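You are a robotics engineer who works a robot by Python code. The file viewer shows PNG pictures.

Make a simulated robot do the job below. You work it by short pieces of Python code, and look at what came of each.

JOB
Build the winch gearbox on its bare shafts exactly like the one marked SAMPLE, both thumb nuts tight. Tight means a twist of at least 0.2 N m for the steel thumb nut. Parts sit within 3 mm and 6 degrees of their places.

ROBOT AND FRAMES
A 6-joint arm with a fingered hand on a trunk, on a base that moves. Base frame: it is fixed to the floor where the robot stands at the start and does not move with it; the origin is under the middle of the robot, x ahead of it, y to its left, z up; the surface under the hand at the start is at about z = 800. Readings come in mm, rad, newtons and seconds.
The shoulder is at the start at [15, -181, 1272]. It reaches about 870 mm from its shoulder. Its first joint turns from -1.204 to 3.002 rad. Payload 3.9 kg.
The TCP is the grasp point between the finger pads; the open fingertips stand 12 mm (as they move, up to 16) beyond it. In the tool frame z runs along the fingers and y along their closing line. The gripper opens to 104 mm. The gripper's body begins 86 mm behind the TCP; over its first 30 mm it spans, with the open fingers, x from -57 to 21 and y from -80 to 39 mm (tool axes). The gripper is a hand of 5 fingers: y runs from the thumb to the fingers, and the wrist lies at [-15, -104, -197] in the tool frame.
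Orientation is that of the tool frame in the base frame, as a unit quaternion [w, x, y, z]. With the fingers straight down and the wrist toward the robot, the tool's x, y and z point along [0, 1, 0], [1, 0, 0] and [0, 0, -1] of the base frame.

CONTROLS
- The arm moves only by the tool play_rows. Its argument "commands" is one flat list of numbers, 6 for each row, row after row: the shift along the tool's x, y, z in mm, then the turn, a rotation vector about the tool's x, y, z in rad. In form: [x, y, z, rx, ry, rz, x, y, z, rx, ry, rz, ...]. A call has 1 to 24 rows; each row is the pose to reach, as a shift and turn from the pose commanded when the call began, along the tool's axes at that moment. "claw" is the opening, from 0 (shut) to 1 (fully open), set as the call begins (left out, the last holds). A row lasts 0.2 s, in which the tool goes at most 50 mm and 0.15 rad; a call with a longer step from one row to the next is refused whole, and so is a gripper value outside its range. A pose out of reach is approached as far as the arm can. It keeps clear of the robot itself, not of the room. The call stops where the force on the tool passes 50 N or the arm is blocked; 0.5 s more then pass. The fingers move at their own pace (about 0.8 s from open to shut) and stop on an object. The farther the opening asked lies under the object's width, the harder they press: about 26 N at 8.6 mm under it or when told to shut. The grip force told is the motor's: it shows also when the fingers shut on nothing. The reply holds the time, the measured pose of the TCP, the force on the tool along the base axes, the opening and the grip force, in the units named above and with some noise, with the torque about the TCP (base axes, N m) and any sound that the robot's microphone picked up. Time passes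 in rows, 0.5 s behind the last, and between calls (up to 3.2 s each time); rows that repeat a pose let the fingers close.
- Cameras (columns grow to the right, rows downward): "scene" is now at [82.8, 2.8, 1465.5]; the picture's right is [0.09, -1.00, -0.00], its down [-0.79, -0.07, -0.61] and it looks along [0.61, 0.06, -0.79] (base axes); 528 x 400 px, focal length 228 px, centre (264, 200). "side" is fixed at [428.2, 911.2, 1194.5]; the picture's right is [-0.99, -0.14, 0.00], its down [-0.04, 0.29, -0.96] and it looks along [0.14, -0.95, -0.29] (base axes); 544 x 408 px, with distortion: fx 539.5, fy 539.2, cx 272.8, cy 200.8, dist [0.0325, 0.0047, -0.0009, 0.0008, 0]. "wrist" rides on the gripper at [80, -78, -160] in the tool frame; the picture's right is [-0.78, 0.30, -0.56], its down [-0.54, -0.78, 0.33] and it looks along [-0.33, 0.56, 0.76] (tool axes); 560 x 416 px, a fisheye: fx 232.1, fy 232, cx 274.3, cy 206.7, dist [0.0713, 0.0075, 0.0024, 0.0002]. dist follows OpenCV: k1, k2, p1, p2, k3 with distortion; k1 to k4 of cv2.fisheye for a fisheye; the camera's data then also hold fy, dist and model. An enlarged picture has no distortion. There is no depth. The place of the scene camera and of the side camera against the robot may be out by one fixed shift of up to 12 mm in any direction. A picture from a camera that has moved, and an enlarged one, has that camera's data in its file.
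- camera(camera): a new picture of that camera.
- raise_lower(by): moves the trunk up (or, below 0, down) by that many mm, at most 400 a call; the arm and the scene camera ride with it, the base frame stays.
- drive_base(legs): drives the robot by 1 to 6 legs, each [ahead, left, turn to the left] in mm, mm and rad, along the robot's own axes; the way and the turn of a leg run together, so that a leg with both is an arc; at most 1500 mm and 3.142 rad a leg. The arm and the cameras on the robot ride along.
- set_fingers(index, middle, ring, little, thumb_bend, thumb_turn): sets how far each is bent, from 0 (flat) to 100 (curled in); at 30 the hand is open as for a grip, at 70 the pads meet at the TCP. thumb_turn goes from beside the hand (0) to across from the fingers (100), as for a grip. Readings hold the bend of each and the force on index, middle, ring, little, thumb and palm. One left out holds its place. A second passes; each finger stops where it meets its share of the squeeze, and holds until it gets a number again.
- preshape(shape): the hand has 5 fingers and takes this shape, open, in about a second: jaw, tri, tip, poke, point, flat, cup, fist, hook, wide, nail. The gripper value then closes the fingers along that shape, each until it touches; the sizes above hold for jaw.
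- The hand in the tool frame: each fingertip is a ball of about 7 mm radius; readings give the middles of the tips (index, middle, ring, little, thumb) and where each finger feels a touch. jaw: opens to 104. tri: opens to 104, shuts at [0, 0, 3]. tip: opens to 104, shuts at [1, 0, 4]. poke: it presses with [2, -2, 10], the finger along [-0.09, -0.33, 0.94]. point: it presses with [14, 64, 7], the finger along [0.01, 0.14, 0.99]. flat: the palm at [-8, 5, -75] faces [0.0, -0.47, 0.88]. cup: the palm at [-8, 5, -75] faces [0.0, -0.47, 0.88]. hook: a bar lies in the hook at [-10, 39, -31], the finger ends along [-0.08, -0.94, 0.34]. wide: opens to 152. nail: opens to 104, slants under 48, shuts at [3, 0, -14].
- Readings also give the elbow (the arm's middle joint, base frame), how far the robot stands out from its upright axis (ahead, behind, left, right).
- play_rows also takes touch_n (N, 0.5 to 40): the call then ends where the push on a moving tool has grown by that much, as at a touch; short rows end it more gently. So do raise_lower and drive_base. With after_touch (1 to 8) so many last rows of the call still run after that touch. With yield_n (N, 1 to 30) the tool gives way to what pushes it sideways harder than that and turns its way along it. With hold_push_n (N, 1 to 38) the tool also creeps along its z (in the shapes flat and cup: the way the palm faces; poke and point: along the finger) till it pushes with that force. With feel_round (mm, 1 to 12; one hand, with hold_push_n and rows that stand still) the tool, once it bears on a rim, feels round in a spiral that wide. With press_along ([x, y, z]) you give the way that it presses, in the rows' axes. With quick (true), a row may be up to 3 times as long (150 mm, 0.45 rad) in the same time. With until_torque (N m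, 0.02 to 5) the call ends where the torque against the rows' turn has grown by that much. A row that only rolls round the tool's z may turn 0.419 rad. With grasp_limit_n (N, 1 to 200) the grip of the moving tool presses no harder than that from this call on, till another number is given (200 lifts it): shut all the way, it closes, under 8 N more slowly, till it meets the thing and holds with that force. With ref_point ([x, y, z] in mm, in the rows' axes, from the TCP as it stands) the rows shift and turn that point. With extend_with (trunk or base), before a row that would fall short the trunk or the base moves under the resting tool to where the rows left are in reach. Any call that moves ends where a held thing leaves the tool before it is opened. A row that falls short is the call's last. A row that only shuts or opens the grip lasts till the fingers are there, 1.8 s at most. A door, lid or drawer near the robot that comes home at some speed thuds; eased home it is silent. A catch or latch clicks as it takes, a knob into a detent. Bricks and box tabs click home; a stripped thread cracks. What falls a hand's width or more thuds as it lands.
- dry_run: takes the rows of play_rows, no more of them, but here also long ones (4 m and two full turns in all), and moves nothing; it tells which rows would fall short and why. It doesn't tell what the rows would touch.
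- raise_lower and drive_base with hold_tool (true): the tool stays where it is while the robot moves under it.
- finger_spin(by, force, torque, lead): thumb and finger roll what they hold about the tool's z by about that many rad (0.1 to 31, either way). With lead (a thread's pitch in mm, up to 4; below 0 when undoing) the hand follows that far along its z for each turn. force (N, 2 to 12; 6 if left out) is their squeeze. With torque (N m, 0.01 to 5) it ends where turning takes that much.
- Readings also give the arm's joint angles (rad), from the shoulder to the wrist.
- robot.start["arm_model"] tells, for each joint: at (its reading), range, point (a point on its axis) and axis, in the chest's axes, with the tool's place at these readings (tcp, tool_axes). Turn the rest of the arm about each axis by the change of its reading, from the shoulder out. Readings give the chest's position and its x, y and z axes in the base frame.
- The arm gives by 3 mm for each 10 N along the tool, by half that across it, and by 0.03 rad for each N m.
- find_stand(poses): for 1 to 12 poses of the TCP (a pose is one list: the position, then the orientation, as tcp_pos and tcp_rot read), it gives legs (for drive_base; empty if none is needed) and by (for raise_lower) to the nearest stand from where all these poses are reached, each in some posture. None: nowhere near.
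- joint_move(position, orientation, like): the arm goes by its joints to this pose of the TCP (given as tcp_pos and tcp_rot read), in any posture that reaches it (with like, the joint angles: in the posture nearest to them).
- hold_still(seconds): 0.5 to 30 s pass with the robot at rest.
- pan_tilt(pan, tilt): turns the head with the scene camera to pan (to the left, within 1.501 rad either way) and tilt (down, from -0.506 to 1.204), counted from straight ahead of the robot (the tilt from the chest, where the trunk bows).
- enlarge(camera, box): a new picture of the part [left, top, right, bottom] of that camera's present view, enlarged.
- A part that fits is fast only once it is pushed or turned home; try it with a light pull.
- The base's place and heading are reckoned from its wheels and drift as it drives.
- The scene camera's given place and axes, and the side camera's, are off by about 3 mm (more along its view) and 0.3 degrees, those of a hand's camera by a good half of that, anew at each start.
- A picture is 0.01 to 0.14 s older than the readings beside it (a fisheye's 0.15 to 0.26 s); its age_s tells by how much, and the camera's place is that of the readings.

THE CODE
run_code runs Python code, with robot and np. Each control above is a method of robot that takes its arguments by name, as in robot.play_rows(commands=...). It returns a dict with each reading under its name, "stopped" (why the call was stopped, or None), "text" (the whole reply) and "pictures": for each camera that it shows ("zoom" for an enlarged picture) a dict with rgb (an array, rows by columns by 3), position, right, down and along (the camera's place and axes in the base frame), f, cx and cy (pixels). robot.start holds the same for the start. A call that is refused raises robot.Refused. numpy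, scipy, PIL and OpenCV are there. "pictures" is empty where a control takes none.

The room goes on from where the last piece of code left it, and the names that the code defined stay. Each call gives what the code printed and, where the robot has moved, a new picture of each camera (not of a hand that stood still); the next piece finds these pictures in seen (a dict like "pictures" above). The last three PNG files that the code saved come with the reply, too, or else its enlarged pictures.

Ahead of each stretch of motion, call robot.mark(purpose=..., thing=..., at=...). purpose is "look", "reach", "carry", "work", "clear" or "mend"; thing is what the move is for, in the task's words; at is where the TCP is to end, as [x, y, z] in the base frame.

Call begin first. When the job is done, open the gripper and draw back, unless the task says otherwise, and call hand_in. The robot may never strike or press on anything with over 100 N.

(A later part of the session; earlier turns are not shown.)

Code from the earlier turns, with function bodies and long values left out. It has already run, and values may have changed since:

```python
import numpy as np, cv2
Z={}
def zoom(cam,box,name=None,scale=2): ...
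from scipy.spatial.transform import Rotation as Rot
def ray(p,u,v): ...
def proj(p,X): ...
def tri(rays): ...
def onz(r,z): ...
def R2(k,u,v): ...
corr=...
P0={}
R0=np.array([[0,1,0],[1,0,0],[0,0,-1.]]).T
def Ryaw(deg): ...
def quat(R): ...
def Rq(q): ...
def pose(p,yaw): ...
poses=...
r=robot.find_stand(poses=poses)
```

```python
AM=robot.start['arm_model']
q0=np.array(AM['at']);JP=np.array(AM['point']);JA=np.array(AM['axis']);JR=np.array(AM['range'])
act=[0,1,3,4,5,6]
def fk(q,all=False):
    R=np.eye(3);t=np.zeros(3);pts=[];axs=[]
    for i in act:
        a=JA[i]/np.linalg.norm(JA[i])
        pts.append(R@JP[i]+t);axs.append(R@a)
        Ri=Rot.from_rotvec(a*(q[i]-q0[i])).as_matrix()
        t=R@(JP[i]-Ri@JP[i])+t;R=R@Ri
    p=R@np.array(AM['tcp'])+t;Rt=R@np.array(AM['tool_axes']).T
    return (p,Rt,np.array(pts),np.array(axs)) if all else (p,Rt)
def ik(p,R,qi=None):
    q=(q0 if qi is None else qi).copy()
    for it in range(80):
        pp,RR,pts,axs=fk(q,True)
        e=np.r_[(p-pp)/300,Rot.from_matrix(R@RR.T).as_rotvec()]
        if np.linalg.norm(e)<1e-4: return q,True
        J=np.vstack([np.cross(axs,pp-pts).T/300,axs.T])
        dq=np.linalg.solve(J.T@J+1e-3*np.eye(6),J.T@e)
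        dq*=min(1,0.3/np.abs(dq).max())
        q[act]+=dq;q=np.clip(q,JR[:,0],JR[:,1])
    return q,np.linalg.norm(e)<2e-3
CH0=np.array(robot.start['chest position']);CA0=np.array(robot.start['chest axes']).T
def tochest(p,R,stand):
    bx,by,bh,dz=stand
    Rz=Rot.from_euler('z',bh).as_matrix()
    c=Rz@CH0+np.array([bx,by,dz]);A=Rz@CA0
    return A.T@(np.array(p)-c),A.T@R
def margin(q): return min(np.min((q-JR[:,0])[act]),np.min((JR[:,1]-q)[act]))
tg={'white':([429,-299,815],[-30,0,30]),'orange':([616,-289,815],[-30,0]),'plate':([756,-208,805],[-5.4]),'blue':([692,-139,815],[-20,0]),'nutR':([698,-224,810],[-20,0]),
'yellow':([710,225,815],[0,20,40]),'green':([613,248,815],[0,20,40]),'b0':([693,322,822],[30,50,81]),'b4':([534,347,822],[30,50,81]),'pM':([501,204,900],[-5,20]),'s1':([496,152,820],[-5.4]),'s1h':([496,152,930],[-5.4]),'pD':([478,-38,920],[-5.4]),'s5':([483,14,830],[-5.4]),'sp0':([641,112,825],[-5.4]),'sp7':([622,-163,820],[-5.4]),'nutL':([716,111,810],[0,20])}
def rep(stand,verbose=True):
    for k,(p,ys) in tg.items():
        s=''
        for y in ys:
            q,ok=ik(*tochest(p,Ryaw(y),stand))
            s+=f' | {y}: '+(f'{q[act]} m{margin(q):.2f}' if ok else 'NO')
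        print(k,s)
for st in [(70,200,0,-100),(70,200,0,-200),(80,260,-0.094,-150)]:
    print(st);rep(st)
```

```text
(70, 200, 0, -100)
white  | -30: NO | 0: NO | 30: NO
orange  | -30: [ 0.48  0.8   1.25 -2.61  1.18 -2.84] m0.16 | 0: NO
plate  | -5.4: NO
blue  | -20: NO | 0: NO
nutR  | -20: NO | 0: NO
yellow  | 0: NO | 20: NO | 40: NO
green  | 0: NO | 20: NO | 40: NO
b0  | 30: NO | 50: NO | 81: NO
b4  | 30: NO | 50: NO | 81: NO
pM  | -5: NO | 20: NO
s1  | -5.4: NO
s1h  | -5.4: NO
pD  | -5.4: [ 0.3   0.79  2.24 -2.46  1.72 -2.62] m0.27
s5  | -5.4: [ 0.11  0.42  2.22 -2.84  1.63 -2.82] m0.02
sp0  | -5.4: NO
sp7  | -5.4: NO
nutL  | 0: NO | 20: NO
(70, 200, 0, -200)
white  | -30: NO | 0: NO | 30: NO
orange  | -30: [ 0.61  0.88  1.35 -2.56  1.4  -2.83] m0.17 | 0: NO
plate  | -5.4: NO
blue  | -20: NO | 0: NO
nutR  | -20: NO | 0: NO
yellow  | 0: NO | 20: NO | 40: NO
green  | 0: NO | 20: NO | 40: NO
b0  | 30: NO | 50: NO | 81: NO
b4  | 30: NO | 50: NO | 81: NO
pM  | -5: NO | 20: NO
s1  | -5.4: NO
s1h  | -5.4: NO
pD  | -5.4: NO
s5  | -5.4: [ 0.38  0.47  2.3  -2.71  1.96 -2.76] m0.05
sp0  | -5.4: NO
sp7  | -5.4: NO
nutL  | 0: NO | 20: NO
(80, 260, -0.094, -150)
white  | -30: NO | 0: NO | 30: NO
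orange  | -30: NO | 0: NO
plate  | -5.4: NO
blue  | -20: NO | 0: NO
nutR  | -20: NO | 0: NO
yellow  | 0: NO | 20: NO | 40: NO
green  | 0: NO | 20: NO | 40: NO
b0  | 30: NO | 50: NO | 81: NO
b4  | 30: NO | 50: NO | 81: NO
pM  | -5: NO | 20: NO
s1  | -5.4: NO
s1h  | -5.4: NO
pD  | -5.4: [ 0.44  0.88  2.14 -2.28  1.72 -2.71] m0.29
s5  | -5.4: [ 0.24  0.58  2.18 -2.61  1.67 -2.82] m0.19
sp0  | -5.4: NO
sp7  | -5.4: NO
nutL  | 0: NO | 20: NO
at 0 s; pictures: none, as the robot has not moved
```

```python
import time
JAn=np.array([a/np.linalg.norm(a) if np.linalg.norm(a)>0 else a for a in JA])
KK=[np.array([[0,-a[2],a[1]],[a[2],0,-a[0]],[-a[1],a[0],0]]) for a in JAn]
KK2=[k@k for k in KK]
TCP0=np.array(AM['tcp']);TA0=np.array(AM['tool_axes']).T
I3=np.eye(3)
def fk(q,all=False):
    R=I3;t=np.zeros(3);pts=[];axs=[]
    for i in act:
        pts.append(R@JP[i]+t);axs.append(R@JAn[i])
        a=q[i]-q0[i]
        Ri=I3+np.sin(a)*KK[i]+(1-np.cos(a))*KK2[i]
        t=R@(JP[i]-Ri@JP[i])+t;R=R@Ri
    p=R@TCP0+t;Rt=R@TA0
    return (p,Rt,np.array(pts),np.array(axs)) if all else (p,Rt)
def ik(p,R,qi=None,lim=True,n=60):
    q=(q0 if qi is None else np.array(qi,float)).copy()
    for it in range(n):
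        pp,RR,pts,axs=fk(q,True)
        e=np.r_[(p-pp)/300,cv2.Rodrigues(R@RR.T)[0].ravel()]
        if np.linalg.norm(e)<3e-4: return q,True
        J=np.vstack([np.cross(axs,pp-pts).T/300,axs.T])
        dq=np.linalg.solve(J.T@J+1e-3*np.eye(6),J.T@e)
        dq*=min(1,0.4/np.abs(dq).max())
        q[act]+=dq
        if lim: q=np.clip(q,JR[:,0],JR[:,1])
    return q,np.linalg.norm(e)<2e-3
rng=np.random.default_rng(0)
def allik(p,R,n=40):
    S=[]
    for i in range(n):
        q,ok=ik(p,R,rng.uniform(JR[:,0],JR[:,1]))
        if ok and not any(np.abs(q-s).max()<0.05 for s in S): S.append(q)
    return S
t0=time.time()
for st in [(70,200,0,-100)]:
  for k,(p,ys) in tg.items():
    for y in ys[:2]:
        S=allik(*tochest(p,Ryaw(y),st),n=25)
        print(k,y,[ (s[act],round(margin(s),2)) for s in S])
print(time.time()-t0)
print(allik(TCP0,TA0))
```

```text
white -30 []
white 0 []
orange -30 [(array([ 0.47,  0.54,  1.42,  0.24, -1.3 ,  0.43]), np.float64(0.71)), (array([ 0.48,  0.8 ,  1.25, -2.61,  1.18, -2.84]), np.float64(0.16)), (array([-1.12,  2.32,  1.46,  0.45, -0.24,  2.32]), np.float64(0.03)), (array([-1.14,  2.39,  1.17, -1.01,  0.13, -2.44]), np.float64(0.01))]
orange 0 [(array([-1.13,  2.39,  1.44,  1.82,  0.16,  0.58]), np.float64(0.02)), (array([ 0.48,  0.67,  1.37,  0.71, -1.23, -0.13]), np.float64(0.78)), (array([ 0.51,  0.83,  1.03, -2.17,  1.08,  2.69]), np.float64(0.31))]
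plate -5.4 [(array([ 1.05,  0.29,  0.53,  0.26, -0.95, -0.19]), np.float64(0.5)), (array([ 1.1 ,  0.47,  0.29, -2.64,  0.83,  2.65]), np.float64(0.23))]
blue -20 [(array([ 0.65,  0.17,  1.28, -0.04, -1.3 ,  0.29]), np.float64(0.57))]
blue 0 [(array([ 0.66,  0.26,  1.3 ,  0.27, -1.3 , -0.07]), np.float64(0.66)), (array([ 0.67,  0.5 ,  1.12, -2.6 ,  1.18,  2.91]), np.float64(0.09))]
nutR -20 [(array([ 0.72,  0.33,  1.1 ,  0.13, -1.19,  0.2 ]), np.float64(0.73))]
nutR 0 [(array([ 0.78,  0.59,  0.81, -2.45,  1.06,  2.68]), np.float64(0.32)), (array([ 0.76,  0.4 ,  1.06,  0.43, -1.2 , -0.21]), np.float64(0.8))]
yellow 0 []
yellow 20 []
green 0 []
green 20 []
b0 30 []
b0 50 []
b4 30 []
b4 50 []
pM -5 []
pM 20 []
s1 -5.4 []
s1h -5.4 []
pD -5.4 [(array([ 0.31,  0.01,  2.37, -0.06, -2.01,  0.05]), np.float64(0.0)), (array([-0.62,  2.28,  2.45,  0.37, -0.77,  2.09]), np.float64(0.06)), (array([ 0.3 ,  0.79,  2.24, -2.46,  1.72, -2.62]), np.float64(0.27))]
s5 -5.4 [(array([ 0.11, -0.29,  2.21, -0.31, -1.63, -0.1 ]), np.float64(0.11)), (array([ 0.11,  0.42,  2.22, -2.84,  1.63, -2.82]), np.float64(0.02))]
sp0 -5.4 []
sp7 -5.4 [(array([ 0.43,  0.38,  1.64,  0.32, -1.4 ,  0.11]), np.float64(0.61))]
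nutL 0 [(array([ 0.71, -0.29,  1.15, -0.31, -1.21,  0.12]), np.float64(0.11))]
nutL 20 [(array([ 0.74, -0.22,  1.17, -0.01, -1.27, -0.26]), np.float64(0.18))]
10.944190740585327
[array([ 0.4 ,  0.86,  0.  ,  2.31, -2.29,  1.8 , -2.59])]
at 0 s; pictures: none, as the robot has not moved
```

```python
qA=np.array([0.4,0.8,0,1.8,-2.4,1.4,-2.7]);qB=np.array([0.5,0.4,0,1.5,0.3,-1.3,0.1])
def wsmap(fam,dz,yaw,z=820):
    rows=[]
    for x in range(800,299,-50):
        s=f'{x:4d} '
        for y in range(200,-701,-50):
            q,ok=ik(*tochest([x,y,z],Ryaw(yaw),(0,0,0,dz)),qi=fam,n=30)
            if ok and np.sign(q[5])==np.sign(fam[5]):
                m=margin(q); s+=str(min(9,int(m*10)))
            else: s+='.'
        rows.append(s)
    return rows
for fam,n in [(qA,'A'),(qB,'B')]:
    for dz in [0,-100,-200]:
        maps=[wsmap(fam,dz,y) for y in (-45,-20,0,30)]
        print(n,dz,'yaw -45,-20,0,30; y from 200 to -700')
        for rr in zip(*maps): print('   '.join(rr))
```

```text
A 0 yaw -45,-20,0,30; y from 200 to -700
 800 ...................    800 ...................    800 ...................    800 ...................
 750 ...................    750 ...................    750 ...................    750 ...................
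 700 ...................    700 ...................    700 ...................    700 ...................
 650 ...................    650 ...................    650 ...................    650 ...................
 600 ...................    600 ...................    600 ...................    600 ...................
 550 ...............00..    550 ...........00......    550 ...................    550 ...................
 500 ..............012..    500 ...........010.....    500 ...................    500 ...................
 450 .............01231.    450 ..........01220....    450 ...................    450 ...................
 400 ............012342.    400 ..........01342....    400 ........0010.......    400 ...................
 350 ............0123...    350 ..........012351...    350 ........01332......    350 ...................
 300 ............011...1    300 ..........000......    300 ........0121.......    300 ...................
A -100 yaw -45,-20,0,30; y from 200 to -700
 800 ...................    800 ...................    800 ...................    800 ...................
 750 ...................    750 ...................    750 ...................    750 ...................
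 700 ...................    700 ...................    700 ...................    700 ...................
 650 ...................    650 ...................    650 ...................    650 ...................
 600 ...................    600 ...........00......    600 ...................    600 ...................
 550 ..............011..    550 ...........110.....    550 ...................    550 ...................
 500 .............01221.    500 ..........02210....    500 ...................    500 ...................
 450 ............123442.    450 ..........134320...    450 ........0110.......    450 ...................
 400 ...........0234653.    400 .........02356.....    400 ........12332......    400 ...................
 350 ...........13......    350 .........123.......    350 ........123........    350 ...................
 300 ..........01.......    300 .........00........    300 ........00.........    300 ........02.........
A -200 yaw -45,-20,0,30; y from 200 to -700
 800 ...................    800 ...................    800 ...................    800 ...................
 750 ...................    750 ...................    750 ...................    750 ...................
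 700 ...................    700 ...................    700 ...................    700 ...................
 650 ...................    650 ...................    650 ...................    650 ...................
 600 ...................    600 ...........00......    600 ...................    600 ...................
 550 .............0011..    550 ..........0110.....    550 ...................    550 ...................
 500 ............012321.    500 ..........13210....    500 ........000........    500 ...................
 450 ...........02355420    450 .........1244421...    450 ........11110......    450 ...................
 400 ...........145.....    400 .........123.......    400 .......0123........    400 ...................
 350 ...........2.......    350 .........01........    350 ........01.........    350 ...................
 300 ...................    300 ...................    300 ...................    300 .......00..........
B 0 yaw -45,-20,0,30; y from 200 to -700
 800 ...................    800 ...................    800 ...................    800 ...................
 750 ...................    750 ...................    750 ...................    750 ...................
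 700 ...................    700 .......122.........    700 ......1232.........    700 ...................
 650 .....00123444......    650 .....012234563.....    650 ....001234565......    650 ...00123456........
 600 ......0123455661...    600 ......012345677....    600 .....0123456785....    600 ....012345677......
 550 .......0124567885..    550 ......01234678984..    550 ......0134578997...    550 .....0234577784....
 500 .......01245678996.    500 .......02356799995.    500 ......01346799997..    500 .....01346778885...
 450 ........02456789996    450 .......01356789999.    450 .......12466789996.    450 ......1346678988...
 400 ........02456678999    400 ........13555679998    400 .......02445568999.    400 ......02445578998..
 350 .........1444567789    350 ........03344555579    350 ........23334544697    350 ......023334567896.
 300 .........133342...5    300 ........02223......    300 ........2223.....58    300 .......11223...168.
B -100 yaw -45,-20,0,30; y from 200 to -700
 800 ...................    800 ...................    800 ...................    800 ...................
 750 ...................    750 ...................    750 ...................    750 ...................
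 700 ......012343.......    700 .....01223454......    700 ....00123456.......    700 ....112345.........
 650 ......012344565....    650 ......012345675....    650 .....012345677.....    650 ....012345665......
 600 .......0124566784..    600 ......0123466788...    600 ......0234567786...    600 .....023455566.....
 550 .......01244556786.    550 .......02355667894.    550 ......01345567787..    550 .....01344555664...
 500 ........02444556786    500 .......01345567899.    500 .......12445678886.    500 ......1334556666...
 450 ........02333457889    450 ........13445578999    450 .......023445679993    450 ......02344568876..
 400 .........1333456.89    400 ........02223.....9    400 ........2222.....99    400 .......22233..6986.
 350 .........0222......    350 .........111.......    350 ........000.......8    350 .......000.......8.
 300 .........000.......    300 ...................    300 ...................    300 ..................6
B -200 yaw -45,-20,0,30; y from 200 to -700
 800 ...................    800 ...................    800 ...................    800 ...................
 750 ...................    750 .......232.........    750 ......1232.........    750 ...................
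 700 .....001234451.....    700 .....011234564.....    700 ....001234566......    700 ...00123456........
 650 ......0112445674...    650 ......0123455674...    650 .....0123445566....    650 ....012344445......
 600 .......0123334567..    600 .......1233445566..    600 ......0133344556...    600 .....0122333444....
 550 ........1222234567.    550 .......01222345567.    550 .......1222344566..    550 ......1112233444...
 500 ........01111234567    500 ........11123456677    500 .......01123456766.    500 ......00013445544..
 450 .........1000235677    450 ........000134...98    450 ........00133...986    450 ......0.0234568653.
 400 .........1..0......    400 ........0001.......    400 .........00.......9    400 ........01......85.
 350 .........0.........    350 ...................    350 ...................    350 ..................4
 300 ...................    300 ...................    300 ...................    300 ...................
at 0 s; pictures: none, as the robot has not moved
```

```python
Z['s_floor']=zoom('scene',[130,190,430,400],'a.png')
Z['d_trunk']=zoom('side',[330,0,544,408],'b.png')
```

```text
at 0 s; pictures: a.png, b.png
```

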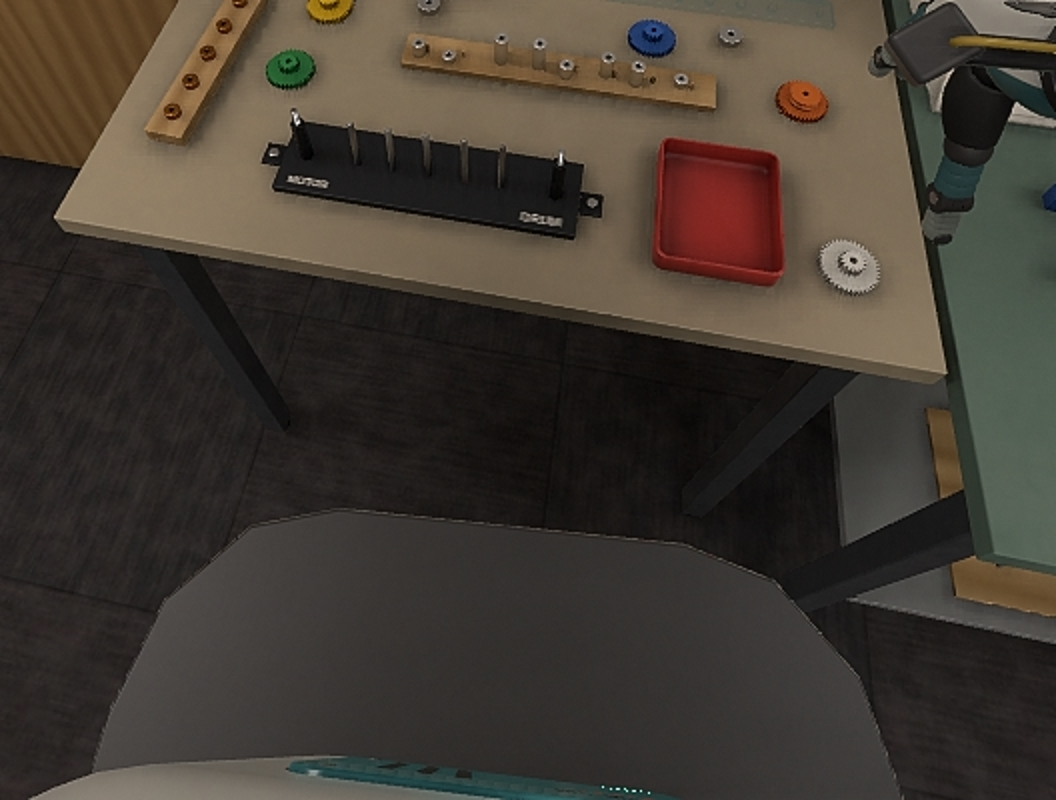

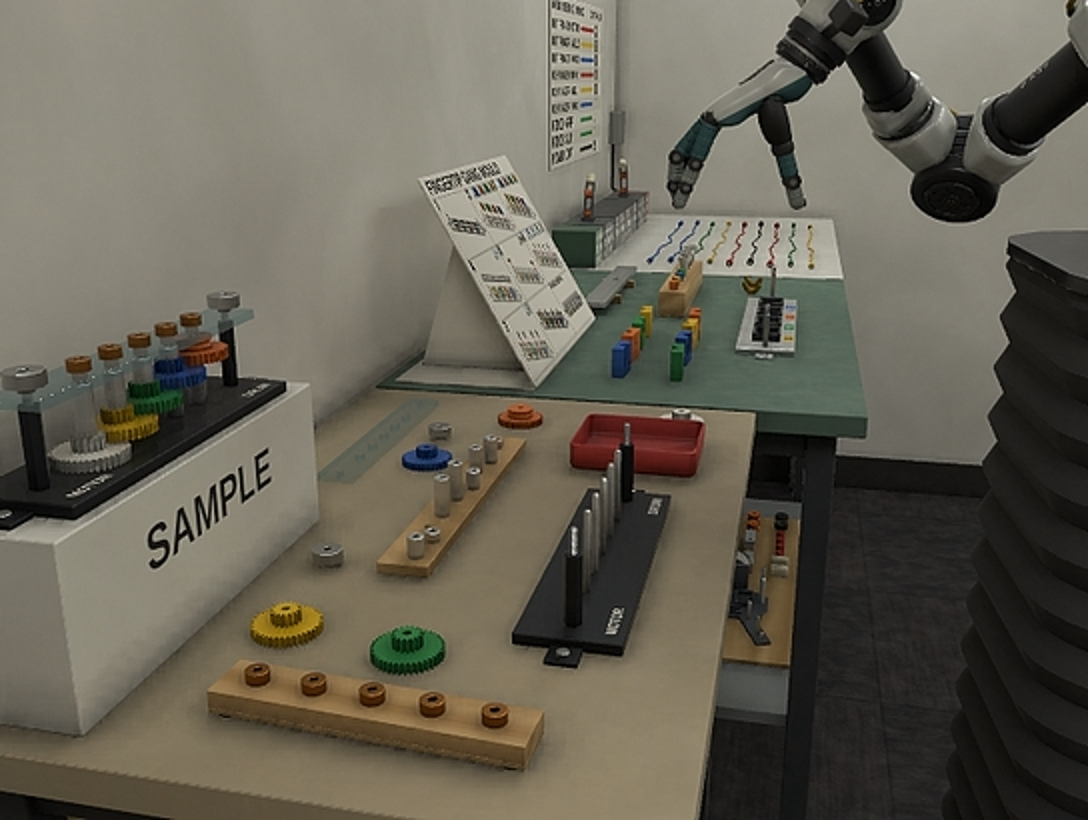

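```python
print('legL',onz(R2('s_floor',283,429),0),'legR',onz(R2('s_floor',693,516),0),'corners',onz(R2('s_floor',55,216),802),onz(R2('s_floor',946,372),802))
for uv in [(345,509),(680,544),(248,527),(775,578),(162,603),(862,680),(95,770),(900,790)]:
    print(uv,onz(R2('s_floor',*uv),1000),onz(R2('s_floor',*uv),700))
for uv in [(1008,240),(985,470),(968,598),(955,690),(943,820)]:
    o,d=R2('d_trunk',*uv);print(o+d*(0-o[1])/d[1])
def fkb(Q):
    N=len(Q);R=np.tile(I3,(N,1,1));t=np.zeros((N,3));pts=[];axs=[]
    for i in act:
        pts.append(R@JP[i]+t);axs.append(R@JAn[i])
        a=Q[:,i]-q0[i]
        Ri=I3+np.sin(a)[:,None,None]*KK[i]+(1-np.cos(a))[:,None,None]*KK2[i]
        t=np.einsum('nij,nj->ni',R,JP[i]-Ri@JP[i])+t;R=R@Ri
    return R@TCP0+t,R@TA0,np.stack(pts,1),np.stack(axs,1)
def ikb(P,Rs,qi,n=25):
    Q=np.tile(qi,(len(P),1)).astype(float)
    for it in range(n):
        pp,RR,pts,axs=fkb(Q)
        e=np.c_[(P-pp)/300,Rot.from_matrix(Rs@RR.transpose(0,2,1)).as_rotvec()]
        J=np.concatenate([np.cross(axs,pp[:,None]-pts)/300,axs],2) # N,6j,6e
        dq=np.linalg.solve(J@J.transpose(0,2,1)+1e-3*np.eye(6),(J@e[...,None]))[...,0]
        dq*=np.minimum(1,0.4/(np.abs(dq).max(1)+1e-9))[:,None]
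        Q[:,act]+=dq;Q=np.clip(Q,JR[:,0],JR[:,1])
    ok=(np.linalg.norm(e,axis=1)<3e-3)&(np.sign(Q[:,5])==np.sign(qi[5]))
    m=np.minimum((Q-JR[:,0])[:,act].min(1),(JR[:,1]-Q)[:,act].min(1))
    return Q,np.where(ok,m,-1)
tg={'white':([429,-299,815],[-60,-30,0,30]),'orange':([616,-289,815],[-60,-40,-20,0]),'plate':([756,-208,805],[-5.4]),'blue':([692,-139,815],[-40,-20,0]),'nutR':([698,-224,810],[-40,-20,0]),
'yellow':([710,225,815],[0,20,40]),'green':([613,248,815],[0,20,40]),'b0':([693,322,822],[45,60,81]),'b4':([534,347,822],[45,60,81]),'pM':([501,204,900],[-5,20]),'s1':([496,152,820],[-5.4]),'s1h':([496,152,930],[-5.4]),'pD':([478,-38,920],[-5.4]),'s5':([483,14,830],[-5.4]),'sp0':([641,112,825],[-5.4]),'sp7':([622,-163,820],[-5.4]),'nutL':([716,111,810],[0,20])}
stands=[(bx,by,bh,dz) for bx in (60,100,140) for by in range(0,451,50) for bh in (-0.3,-0.1,0.15,0.35,0.55,0.8) for dz in (0,-70,-140)]
L=[(k,p,y) for k,(p,ys) in tg.items() for y in ys]
PP=[];RS=[]
for st in stands:
    Rz=Rot.from_euler('z',st[2]).as_matrix();c=Rz@CH0+np.array([st[0],st[1],st[3]]);A=Rz@CA0
    for k,p,y in L:
        PP.append(A.T@(np.array(p)-c))
    RS+= [A.T@Ry for Ry in [Ryaw(y) for k,p,y in L]]
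t0=time.time()
Q,m=ikb(np.array(PP),np.array(RS),qB);print(time.time()-t0)
m=m.reshape(len(stands),len(L))
names=list(tg)
M=np.stack([m[:,[i for i,l in enumerate(L) if l[0]==k]].max(1) for k in names],1)
sc=(M>0.08).sum(1)+np.clip(M,0,0.4).mean(1)
for i in np.argsort(-sc)[:25]:
    print(stands[i],round(sc[i],2),{n:round(float(x),2) for n,x in zip(names,M[i]) if x<0.25})
```

```text
legL [452.24 374.94   0.  ] legR [ 376.68 -329.29    0.  ] corners [420.19 430.36 802.  ] [ 342.3  -363.79  802.  ]
(345, 509) [ 163.41   79.11 1000.  ] [215.36 128.29 700.  ]
(680, 544) [ 162.51  -95.03 1000.  ] [ 213.88 -158.07  700.  ]
(248, 527) [ 150.62  127.79 1000.  ] [194.33 208.34 700.  ]
(775, 578) [ 151.52 -141.3  1000.  ] [ 195.81 -234.17  700.  ]
(162, 603) [ 113.97  161.46 1000.  ] [134.06 263.71 700.  ]
(862, 680) [ 113.16 -176.   1000.  ] [ 132.73 -291.23  700.  ]
(95, 770) [  49.7   170.68 1000.  ] [ 28.38 278.87 700.  ]
(900, 790) [  74.72 -184.45 1000.  ] [  69.51 -305.12  700.  ]
[ 178.67    0.   1067.42]
[173.79   0.   872.9 ]
[174.28   0.   753.15]
[175.34   0.   661.28]
[171.24  -0.   522.96]
4.856950283050537
(100, 350, 0.15, 0) 15.31 {'plate': -1.0, 'b4': 0.2, 'pM': 0.18, 's1h': 0.13, 'pD': -1.0}
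(60, 300, 0.35, 0) 14.3 {'white': -1.0, 'plate': -1.0, 'pM': 0.23, 's1h': 0.15, 'pD': -1.0}
(60, 350, 0.15, 0) 14.3 {'orange': 0.24, 'plate': -1.0, 'nutR': -1.0, 'b4': 0.25, 's1h': 0.25, 'pD': -1.0}
(60, 250, 0.35, 0) 14.28 {'white': -1.0, 'plate': -1.0, 'b4': 0.21, 'pM': 0.21, 's1h': 0.21, 'pD': -1.0}
(60, 300, 0.15, 0) 14.26 {'plate': -1.0, 'nutR': -1.0, 'b4': 0.12, 'pM': 0.16, 's1': 0.23, 's1h': 0.17, 'pD': -1.0}
(100, 250, 0.35, 0) 13.27 {'white': -1.0, 'b4': 0.14, 'pM': 0.08, 's1': 0.17, 's1h': 0.07, 'pD': -1.0, 's5': 0.24}
(60, 350, 0.35, 0) 13.27 {'plate': -1.0, 'nutR': -1.0, 'pM': 0.22, 's1h': 0.09, 'pD': -1.0, 's5': -1.0}
(140, 350, 0.15, 0) 13.27 {'white': 0.2, 'plate': -1.0, 'b4': 0.14, 'pM': 0.07, 's1h': 0.01, 'pD': -1.0}
(60, 200, 0.55, 0) 13.26 {'white': -1.0, 'orange': -1.0, 'pM': 0.23, 's1h': 0.17, 'pD': -1.0, 'sp7': -1.0}
(140, 450, -0.1, 0) 13.25 {'orange': -1.0, 'plate': -1.0, 'nutR': -1.0, 'b4': 0.14, 'pM': 0.23, 's1h': 0.16, 'pD': -1.0}
(60, 250, 0.35, -70) 13.25 {'white': -1.0, 'b4': 0.18, 'pM': 0.17, 's1': 0.23, 's1h': 0.11, 'pD': -1.0, 's5': -1.0, 'sp7': -1.0}
(60, 300, 0.15, -70) 13.24 {'white': -1.0, 'plate': -1.0, 'b4': 0.08, 'pM': 0.12, 's1': 0.19, 's1h': 0.14, 'pD': -1.0, 's5': 0.25}
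(60, 400, 0.15, 0) 12.26 {'orange': -1.0, 'plate': -1.0, 'blue': -1.0, 'nutR': -1.0, 's1h': 0.22, 'pD': -1.0}
(60, 450, -0.1, 0) 12.26 {'orange': -1.0, 'plate': -1.0, 'blue': -1.0, 'nutR': -1.0, 'b4': 0.23, 'sp7': -1.0}
(100, 350, 0.35, 0) 12.26 {'white': -1.0, 'plate': -1.0, 'pM': 0.12, 's1h': -1.0, 'pD': -1.0, 's5': -1.0}
(100, 300, 0.35, 0) 12.26 {'white': -1.0, 'plate': -1.0, 'pM': 0.11, 's1h': 0.04, 'pD': -1.0, 's5': -1.0}
(60, 200, 0.35, 0) 12.25 {'white': -1.0, 'b4': 0.1, 'pM': -1.0, 's1': 0.07, 's1h': -1.0, 'pD': -1.0}
(60, 100, 0.55, 0) 12.25 {'white': -1.0, 'b4': 0.13, 'pM': -1.0, 's1': -1.0, 's1h': -1.0, 'pD': -1.0}
(60, 350, 0.15, -70) 12.25 {'plate': -1.0, 'nutR': -1.0, 'b4': 0.14, 'pM': 0.16, 's1h': 0.07, 'pD': -1.0, 's5': -1.0}
(100, 450, -0.1, 0) 12.25 {'orange': -1.0, 'plate': -1.0, 'blue': -1.0, 'nutR': -1.0, 'b4': 0.17, 'sp7': -1.0}
(60, 150, 0.55, 0) 12.25 {'white': -1.0, 'b4': 0.21, 'pM': 0.06, 's1': 0.13, 's1h': 0.03, 'pD': -1.0, 'sp7': -1.0}
(140, 400, 0.15, 0) 12.25 {'white': -1.0, 'plate': -1.0, 'b4': 0.25, 'pM': 0.09, 's1h': -1.0, 'pD': -1.0, 's5': -1.0}
(140, 400, 0.15, -70) 12.25 {'plate': -1.0, 'b4': 0.17, 'pM': -1.0, 's1': 0.08, 's1h': -1.0, 'pD': -1.0, 's5': -1.0}
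(100, 400, 0.15, 0) 12.24 {'orange': -1.0, 'plate': -1.0, 'nutR': -1.0, 'pM': 0.2, 's1h': 0.1, 'pD': -1.0, 's5': -1.0}
(100, 400, -0.1, 0) 12.24 {'orange': -1.0, 'plate': -1.0, 'blue': -1.0, 'nutR': -1.0, 'b0': 0.19, 'b4': 0.07}
at 0 s; pictures: none, as the robot has not moved
```

```python
asm={'pM':([501,204,908],[-5.4,20,-30]),'s1':([496,152,820],[-5.4]),'s1h':([496,152,920],[-5.4]),'s3h':([490,83,915],[-5.4]),'s5h':([483,14,920],[-5.4]),'pD':([478,-38,908],[-5.4,-30,20]),'s5':([483,14,830],[-5.4])}
pk={'orange':([616,-289,815],[-60,-40,-20,0]),'plate':([756,-208,805],[-5.4]),'blue':([692,-139,815],[-40,-20,0]),'nutR':([698,-224,810],[-40,-20,0]),
'yellow':([710,225,815],[0,20,40]),'green':([613,248,815],[0,20,40]),'b0':([693,322,822],[45,60,81]),'b4':([534,347,822],[45,60,81]),'b4h':([534,347,900],[45,60]),'sp0':([641,112,825],[-5.4]),'sp7':([622,-163,820],[-5.4]),'nutL':([716,111,810],[0,20])}
tg={**asm,**pk}
base=[(bx,by,bh) for bx in (20,45,70,95) for by in range(150,376,25) for bh in (0.0,0.1,0.2,0.3,0.4,0.5)]
dzs=(70,35,0,-40,-80,-130)
L=[(k,p,y) for k,(p,ys) in tg.items() for y in ys]
LP=np.array([l[1] for l in L],float);LR=np.array([Ryaw(l[2]) for l in L])
PP=[];RS=[]
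for st in base:
  for dz in dzs:
    Rz=Rot.from_euler('z',st[2]).as_matrix();c=Rz@CH0+np.array([st[0],st[1],dz]);A=Rz@CA0
    PP.append((LP-c)@A);RS.append(A.T@LR)
t0=time.time()
Q,m=ikb(np.concatenate(PP),np.concatenate(RS),qB,n=20);print(time.time()-t0)
m=m.reshape(len(base),len(dzs),len(L));names=list(tg)
M=np.stack([m[:,:,[i for i,l in enumerate(L) if l[0]==k]].max(2) for k in names],2)
na=len(asm)
best=[]
for i,st in enumerate(base):
    a=M[i,:,:na].min(1);j=a.argmax()
    p=M[i,:,na:].max(0)
    best.append((min(a[j],p.min()),(M[i,j,na:]>0.08).sum(),i,j))
for b in sorted(best,reverse=True)[:14]:
    i,j=b[2:]
    print(base[i],'dz',dzs[j],round(b[0],2),b[1],'asm',M[i,j,:na],'not at same dz:',{n:[dzs[k] for k in range(len(dzs)) if M[i,k,na+t]>0.1] for t,n in enumerate(names[na:]) if M[i,j,na+t]<0.08})
```

```text
15.59870982170105
(20, 225, 0.5) dz 70 0.3 11 asm [0.43 0.43 0.43 0.34 0.3  0.35 0.58] not at same dz: {'plate': [-40, -80, -130]}
(45, 225, 0.5) dz 70 0.25 11 asm [0.37 0.39 0.37 0.28 0.25 0.29 0.53] not at same dz: {'plate': [0, -40, -80, -130]}
(20, 250, 0.4) dz 70 0.24 10 asm [0.39 0.4  0.4  0.38 0.34 0.41 0.62] not at same dz: {'plate': [-130], 'nutR': [35, 0, -40, -80, -130]}
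(20, 200, 0.5) dz 70 0.24 11 asm [0.33 0.36 0.33 0.37 0.29 0.35 0.58] not at same dz: {'plate': [-40, -80, -130]}
(45, 250, 0.4) dz 70 0.2 11 asm [0.34 0.37 0.35 0.32 0.28 0.34 0.56] not at same dz: {'plate': [-40, -80, -130]}
(70, 225, 0.5) dz 70 0.2 11 asm [0.3  0.34 0.31 0.23 0.2  0.24 0.48] not at same dz: {'plate': [35, 0, -40, -80, -130]}
(45, 200, 0.5) dz 70 0.19 11 asm [0.27 0.31 0.27 0.31 0.24 0.29 0.52] not at same dz: {'plate': [35, 0, -40, -80, -130]}
(20, 175, 0.5) dz 70 0.19 11 asm [0.24 0.29 0.24 0.4  0.3  0.36 0.58] not at same dz: {'plate': [0, -40, -80, -130]}
(20, 225, 0.4) dz 70 0.19 10 asm [0.29 0.33 0.3  0.4  0.34 0.4  0.61] not at same dz: {'plate': [-80, -130], 'nutR': [35, 0, -40, -80, -130]}
(70, 300, 0.3) dz 70 0.18 10 asm [0.36 0.4  0.33 0.29 0.31 0.36 0.57] not at same dz: {'plate': [-130], 'nutR': [35, 0, -40, -80, -130]}
(45, 275, 0.3) dz 70 0.15 10 asm [0.31 0.35 0.32 0.36 0.33 0.4  0.6 ] not at same dz: {'plate': [-130], 'nutR': [35, 0, -40, -80, -130]}
(70, 250, 0.4) dz 70 0.15 11 asm [0.28 0.33 0.29 0.26 0.23 0.29 0.51] not at same dz: {'plate': [0, -40, -80, -130]}
(20, 150, 0.5) dz 70 0.14 10 asm [0.17 0.23 0.16 0.4  0.32 0.38 0.59] not at same dz: {'plate': [0, -40, -80, -130], 'b0': [35, 0, -40, -80, -130]}
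(45, 225, 0.4) dz 70 0.14 11 asm [0.24 0.29 0.24 0.34 0.27 0.34 0.56] not at same dz: {'plate': [-40, -80, -130]}
at 0 s; pictures: none, as the robot has not moved
```

```python
def in_stand(p,yaw,st):
    bx,by,bh,dz=st
    Rz=Rot.from_euler('z',bh).as_matrix()
    return [float(x) for x in Rz.T@(np.array(p)-[bx,by,dz])]+quat(Rz.T@Ryaw(yaw))
for st in [(45,225,0.5,70),(45,200,0.6,70)]:
  print(st)
  for k,(p,ys) in tg.items():
    out=[]
    for y in ys:
        q,ok=ik(*tochest(p,Ryaw(y),st),qi=qB)
        if ok:
            r=robot.find_stand(poses=[in_stand(p,y,st)]);out.append((y,round(margin(q),2),r['legs'],r['by']))
    print(k,out)
for z in (820,860,900,930,960):
    for y in (-30,0,25):
        q,ok=ik(*tochest([429,-299,z],Ryaw(y),(0,0,0,70)),qi=qB);print(z,y,q,ok)
```

```text
(45, 225, 0.5, 70)
pM [(-5.4, np.float64(0.19), [[0.0, 75.0, 0.0]], 0.0), (20, np.float64(0.37), [], 0.0), (-30, np.float64(0.11), [], 0.0)]
s1 [(-5.4, np.float64(0.39), [[0.0, 75.0, 0.0]], 0.0)]
s1h [(-5.4, np.float64(0.37), [], -100.0)]
s3h [(-5.4, np.float64(0.28), [], 0.0)]
s5h [(-5.4, np.float64(0.25), [], 0.0)]
pD [(-30, np.float64(0.29), [], 0.0)]
s5 [(-5.4, np.float64(0.53), [], 0.0)]
orange [(-60, np.float64(1.0), [[75.0, -75.0, 0.0]], 0.0), (-40, np.float64(0.89), [[75.0, -75.0, 0.0]], 0.0), (-20, np.float64(0.82), [[0.0, -150.0, 0.0]], 0.0), (0, np.float64(0.88), [[0.0, -150.0, 0.0]], 0.0)]
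plate []
blue [(-40, np.float64(1.01), [], -100.0), (-20, np.float64(1.07), [], -100.0), (0, np.float64(1.06), [[75.0, -75.0, 0.0]], 0.0)]
nutR [(-40, np.float64(0.71), [[0.0, -75.0, 0.0]], -100.0), (-20, np.float64(0.75), [[0.0, -75.0, 0.0]], -100.0), (0, np.float64(0.62), [[0.0, -75.0, 0.0]], -100.0)]
yellow [(0, np.float64(0.48), [], -100.0), (20, np.float64(0.55), [], -100.0), (40, np.float64(0.62), [], -200.0)]
green [(0, np.float64(0.35), [], 0.0), (20, np.float64(0.42), [], 0.0), (40, np.float64(0.52), [], -100.0)]
b0 [(45, np.float64(0.45), [], -200.0), (60, np.float64(0.5), [], -200.0)]
b4 [(45, np.float64(0.21), [], 0.0), (60, np.float64(0.28), [], 0.0), (81, np.float64(0.36), [], -100.0)]
b4h [(45, np.float64(0.16), [], 0.0), (60, np.float64(0.25), [], 0.0)]
sp0 [(-5.4, np.float64(0.67), [], 0.0)]
sp7 [(-5.4, np.float64(0.79), [[0.0, -75.0, 0.0]], 0.0)]
nutL [(0, np.float64(0.7), [], -100.0), (20, np.float64(0.78), [], -100.0)]
(45, 200, 0.6, 70)
pM [(-5.4, np.float64(0.23), [[0.0, 75.0, 0.0]], 0.0), (20, np.float64(0.38), [], 0.0), (-30, np.float64(0.15), [], 0.0)]
s1 [(-5.4, np.float64(0.41), [[75.0, 0.0, 0.0]], 0.0)]
s1h [(-5.4, np.float64(0.34), [], -100.0)]
s3h [(-5.4, np.float64(0.25), [], 0.0)]
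s5h []
pD []
s5 [(-5.4, np.float64(0.5), [], 0.0)]
orange [(-60, np.float64(0.76), [[0.0, -75.0, 0.0]], 0.0), (-40, np.float64(0.6), [[0.0, -75.0, 0.0]], 0.0), (-20, np.float64(0.52), [[0.0, -75.0, 0.0]], 0.0), (0, np.float64(0.53), [[0.0, -150.0, 0.0]], 0.0)]
plate []
blue [(-40, np.float64(1.02), [], -100.0), (-20, np.float64(1.04), [[0.0, -75.0, 0.0]], 0.0), (0, np.float64(0.99), [[75.0, -75.0, 0.0]], 0.0)]
nutR [(-40, np.float64(0.9), [[75.0, -75.0, 0.0]], 0.0), (-20, np.float64(0.93), [[0.0, -150.0, 0.0]], 0.0), (0, np.float64(0.87), [[0.0, -150.0, 0.0]], 0.0)]
yellow [(0, np.float64(0.54), [], -100.0), (20, np.float64(0.61), [], -100.0), (40, np.float64(0.69), [], -100.0)]
green [(0, np.float64(0.39), [], 0.0), (20, np.float64(0.47), [], 0.0), (40, np.float64(0.57), [], 0.0)]
b0 [(45, np.float64(0.51), [], -200.0), (60, np.float64(0.56), [], -200.0), (81, np.float64(0.51), [], -200.0)]
b4 [(45, np.float64(0.25), [], 0.0), (60, np.float64(0.33), [], 0.0), (81, np.float64(0.42), [], -100.0)]
b4h [(45, np.float64(0.22), [], 0.0), (60, np.float64(0.31), [], 0.0)]
sp0 [(-5.4, np.float64(0.72), [], 0.0)]
sp7 [(-5.4, np.float64(0.55), [[75.0, 0.0, 0.0]], 0.0)]
nutL [(0, np.float64(0.76), [], -100.0), (20, np.float64(0.84), [], -100.0)]
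820 -30 [-0.03  0.06  0.    1.68 -0.29 -1.08  0.61] True
820 0 [-0.06  0.24  0.    1.75  0.21 -1.01  0.05] True
820 25 [-0.02  0.38  0.    1.72  0.64 -1.07 -0.44] True
860 -30 [-0.02  0.07  0.    1.8  -0.27 -1.21  0.57] True
860 0 [-0.06  0.27  0.    1.87  0.22 -1.13  0.09] True
860 25 [-0.03  0.43  0.    1.84  0.65 -1.15 -0.35] True
900 -30 [ 0.    0.08  0.    1.91 -0.25 -1.34  0.54] True
900 0 [-0.05  0.31  0.    1.98  0.24 -1.25  0.13] True
900 25 [-0.03  0.49  0.    1.94  0.67 -1.23 -0.26] True
930 -30 [ 0.03  0.09  0.    1.98 -0.23 -1.43  0.51] True
930 0 [-0.03  0.34  0.    2.05  0.27 -1.34  0.16] True
930 25 [-0.02  0.54  0.    2.02  0.7  -1.28 -0.2 ] True
960 -30 [ 0.07  0.09  0.    2.05 -0.23 -1.54  0.49] True
960 0 [-0.    0.37  0.    2.12  0.3  -1.43  0.19] True
960 25 [ 0.    0.6   0.    2.08  0.74 -1.33 -0.13] True
at 0 s; pictures: scene, wrist, side
```

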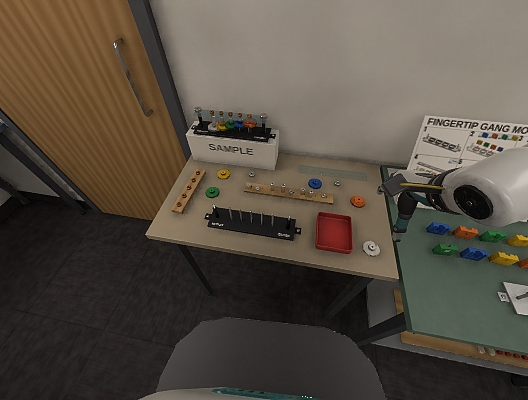

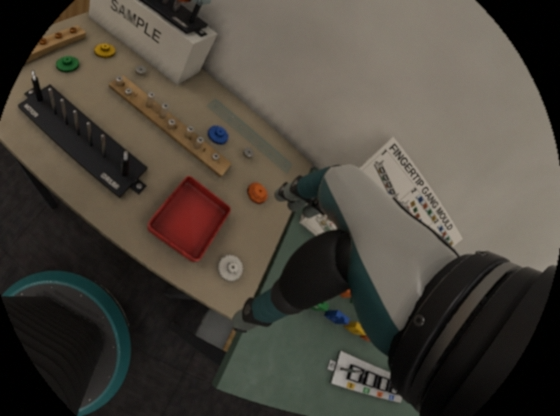

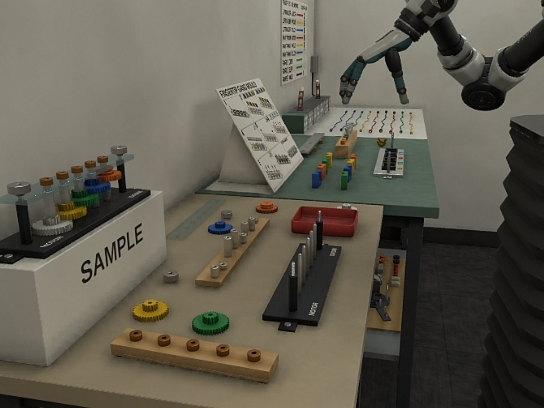

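```python
Z['w0_a']=zoom('wrist',[15,60,165,200],'a.png')
Z['w0_b']=zoom('wrist',[170,110,330,290],'b.png')
Z['w0_c']=zoom('wrist',[40,20,190,135],'c.png')
for k in ['w0_a','w0_b','w0_c']: print(k,Z[k]['rgb'].shape,{a:b for a,b in Z[k].items() if a!='rgb'})
```

```text
w0_a (560, 560, 3) {'position': array([ 307.4, -150.4, 1225.8]), 'right': array([ 0.3 , -0.78,  0.56]), 'down': array([-0.78, -0.54, -0.33]), 'along': array([ 0.56, -0.33, -0.76]), 'f': 264.9, 'cx': 568.0, 'cy': 568.0, 'age_s': 0.205}
w0_b (560, 560, 3) {'position': array([ 307.4, -150.4, 1225.8]), 'right': array([ 0.3 , -0.78,  0.56]), 'down': array([-0.78, -0.54, -0.33]), 'along': array([ 0.56, -0.33, -0.76]), 'f': 654.8, 'cx': 359.4, 'cy': 302.4, 'age_s': 0.205}
w0_c (560, 560, 3) {'position': array([ 307.4, -150.4, 1225.8]), 'right': array([ 0.3 , -0.78,  0.56]), 'down': array([-0.78, -0.54, -0.33]), 'along': array([ 0.56, -0.33, -0.76]), 'f': 308.3, 'cx': 661.0, 'cy': 661.0, 'age_s': 0.205}
at 0 s; pictures: a.png, b.png, c.png
```

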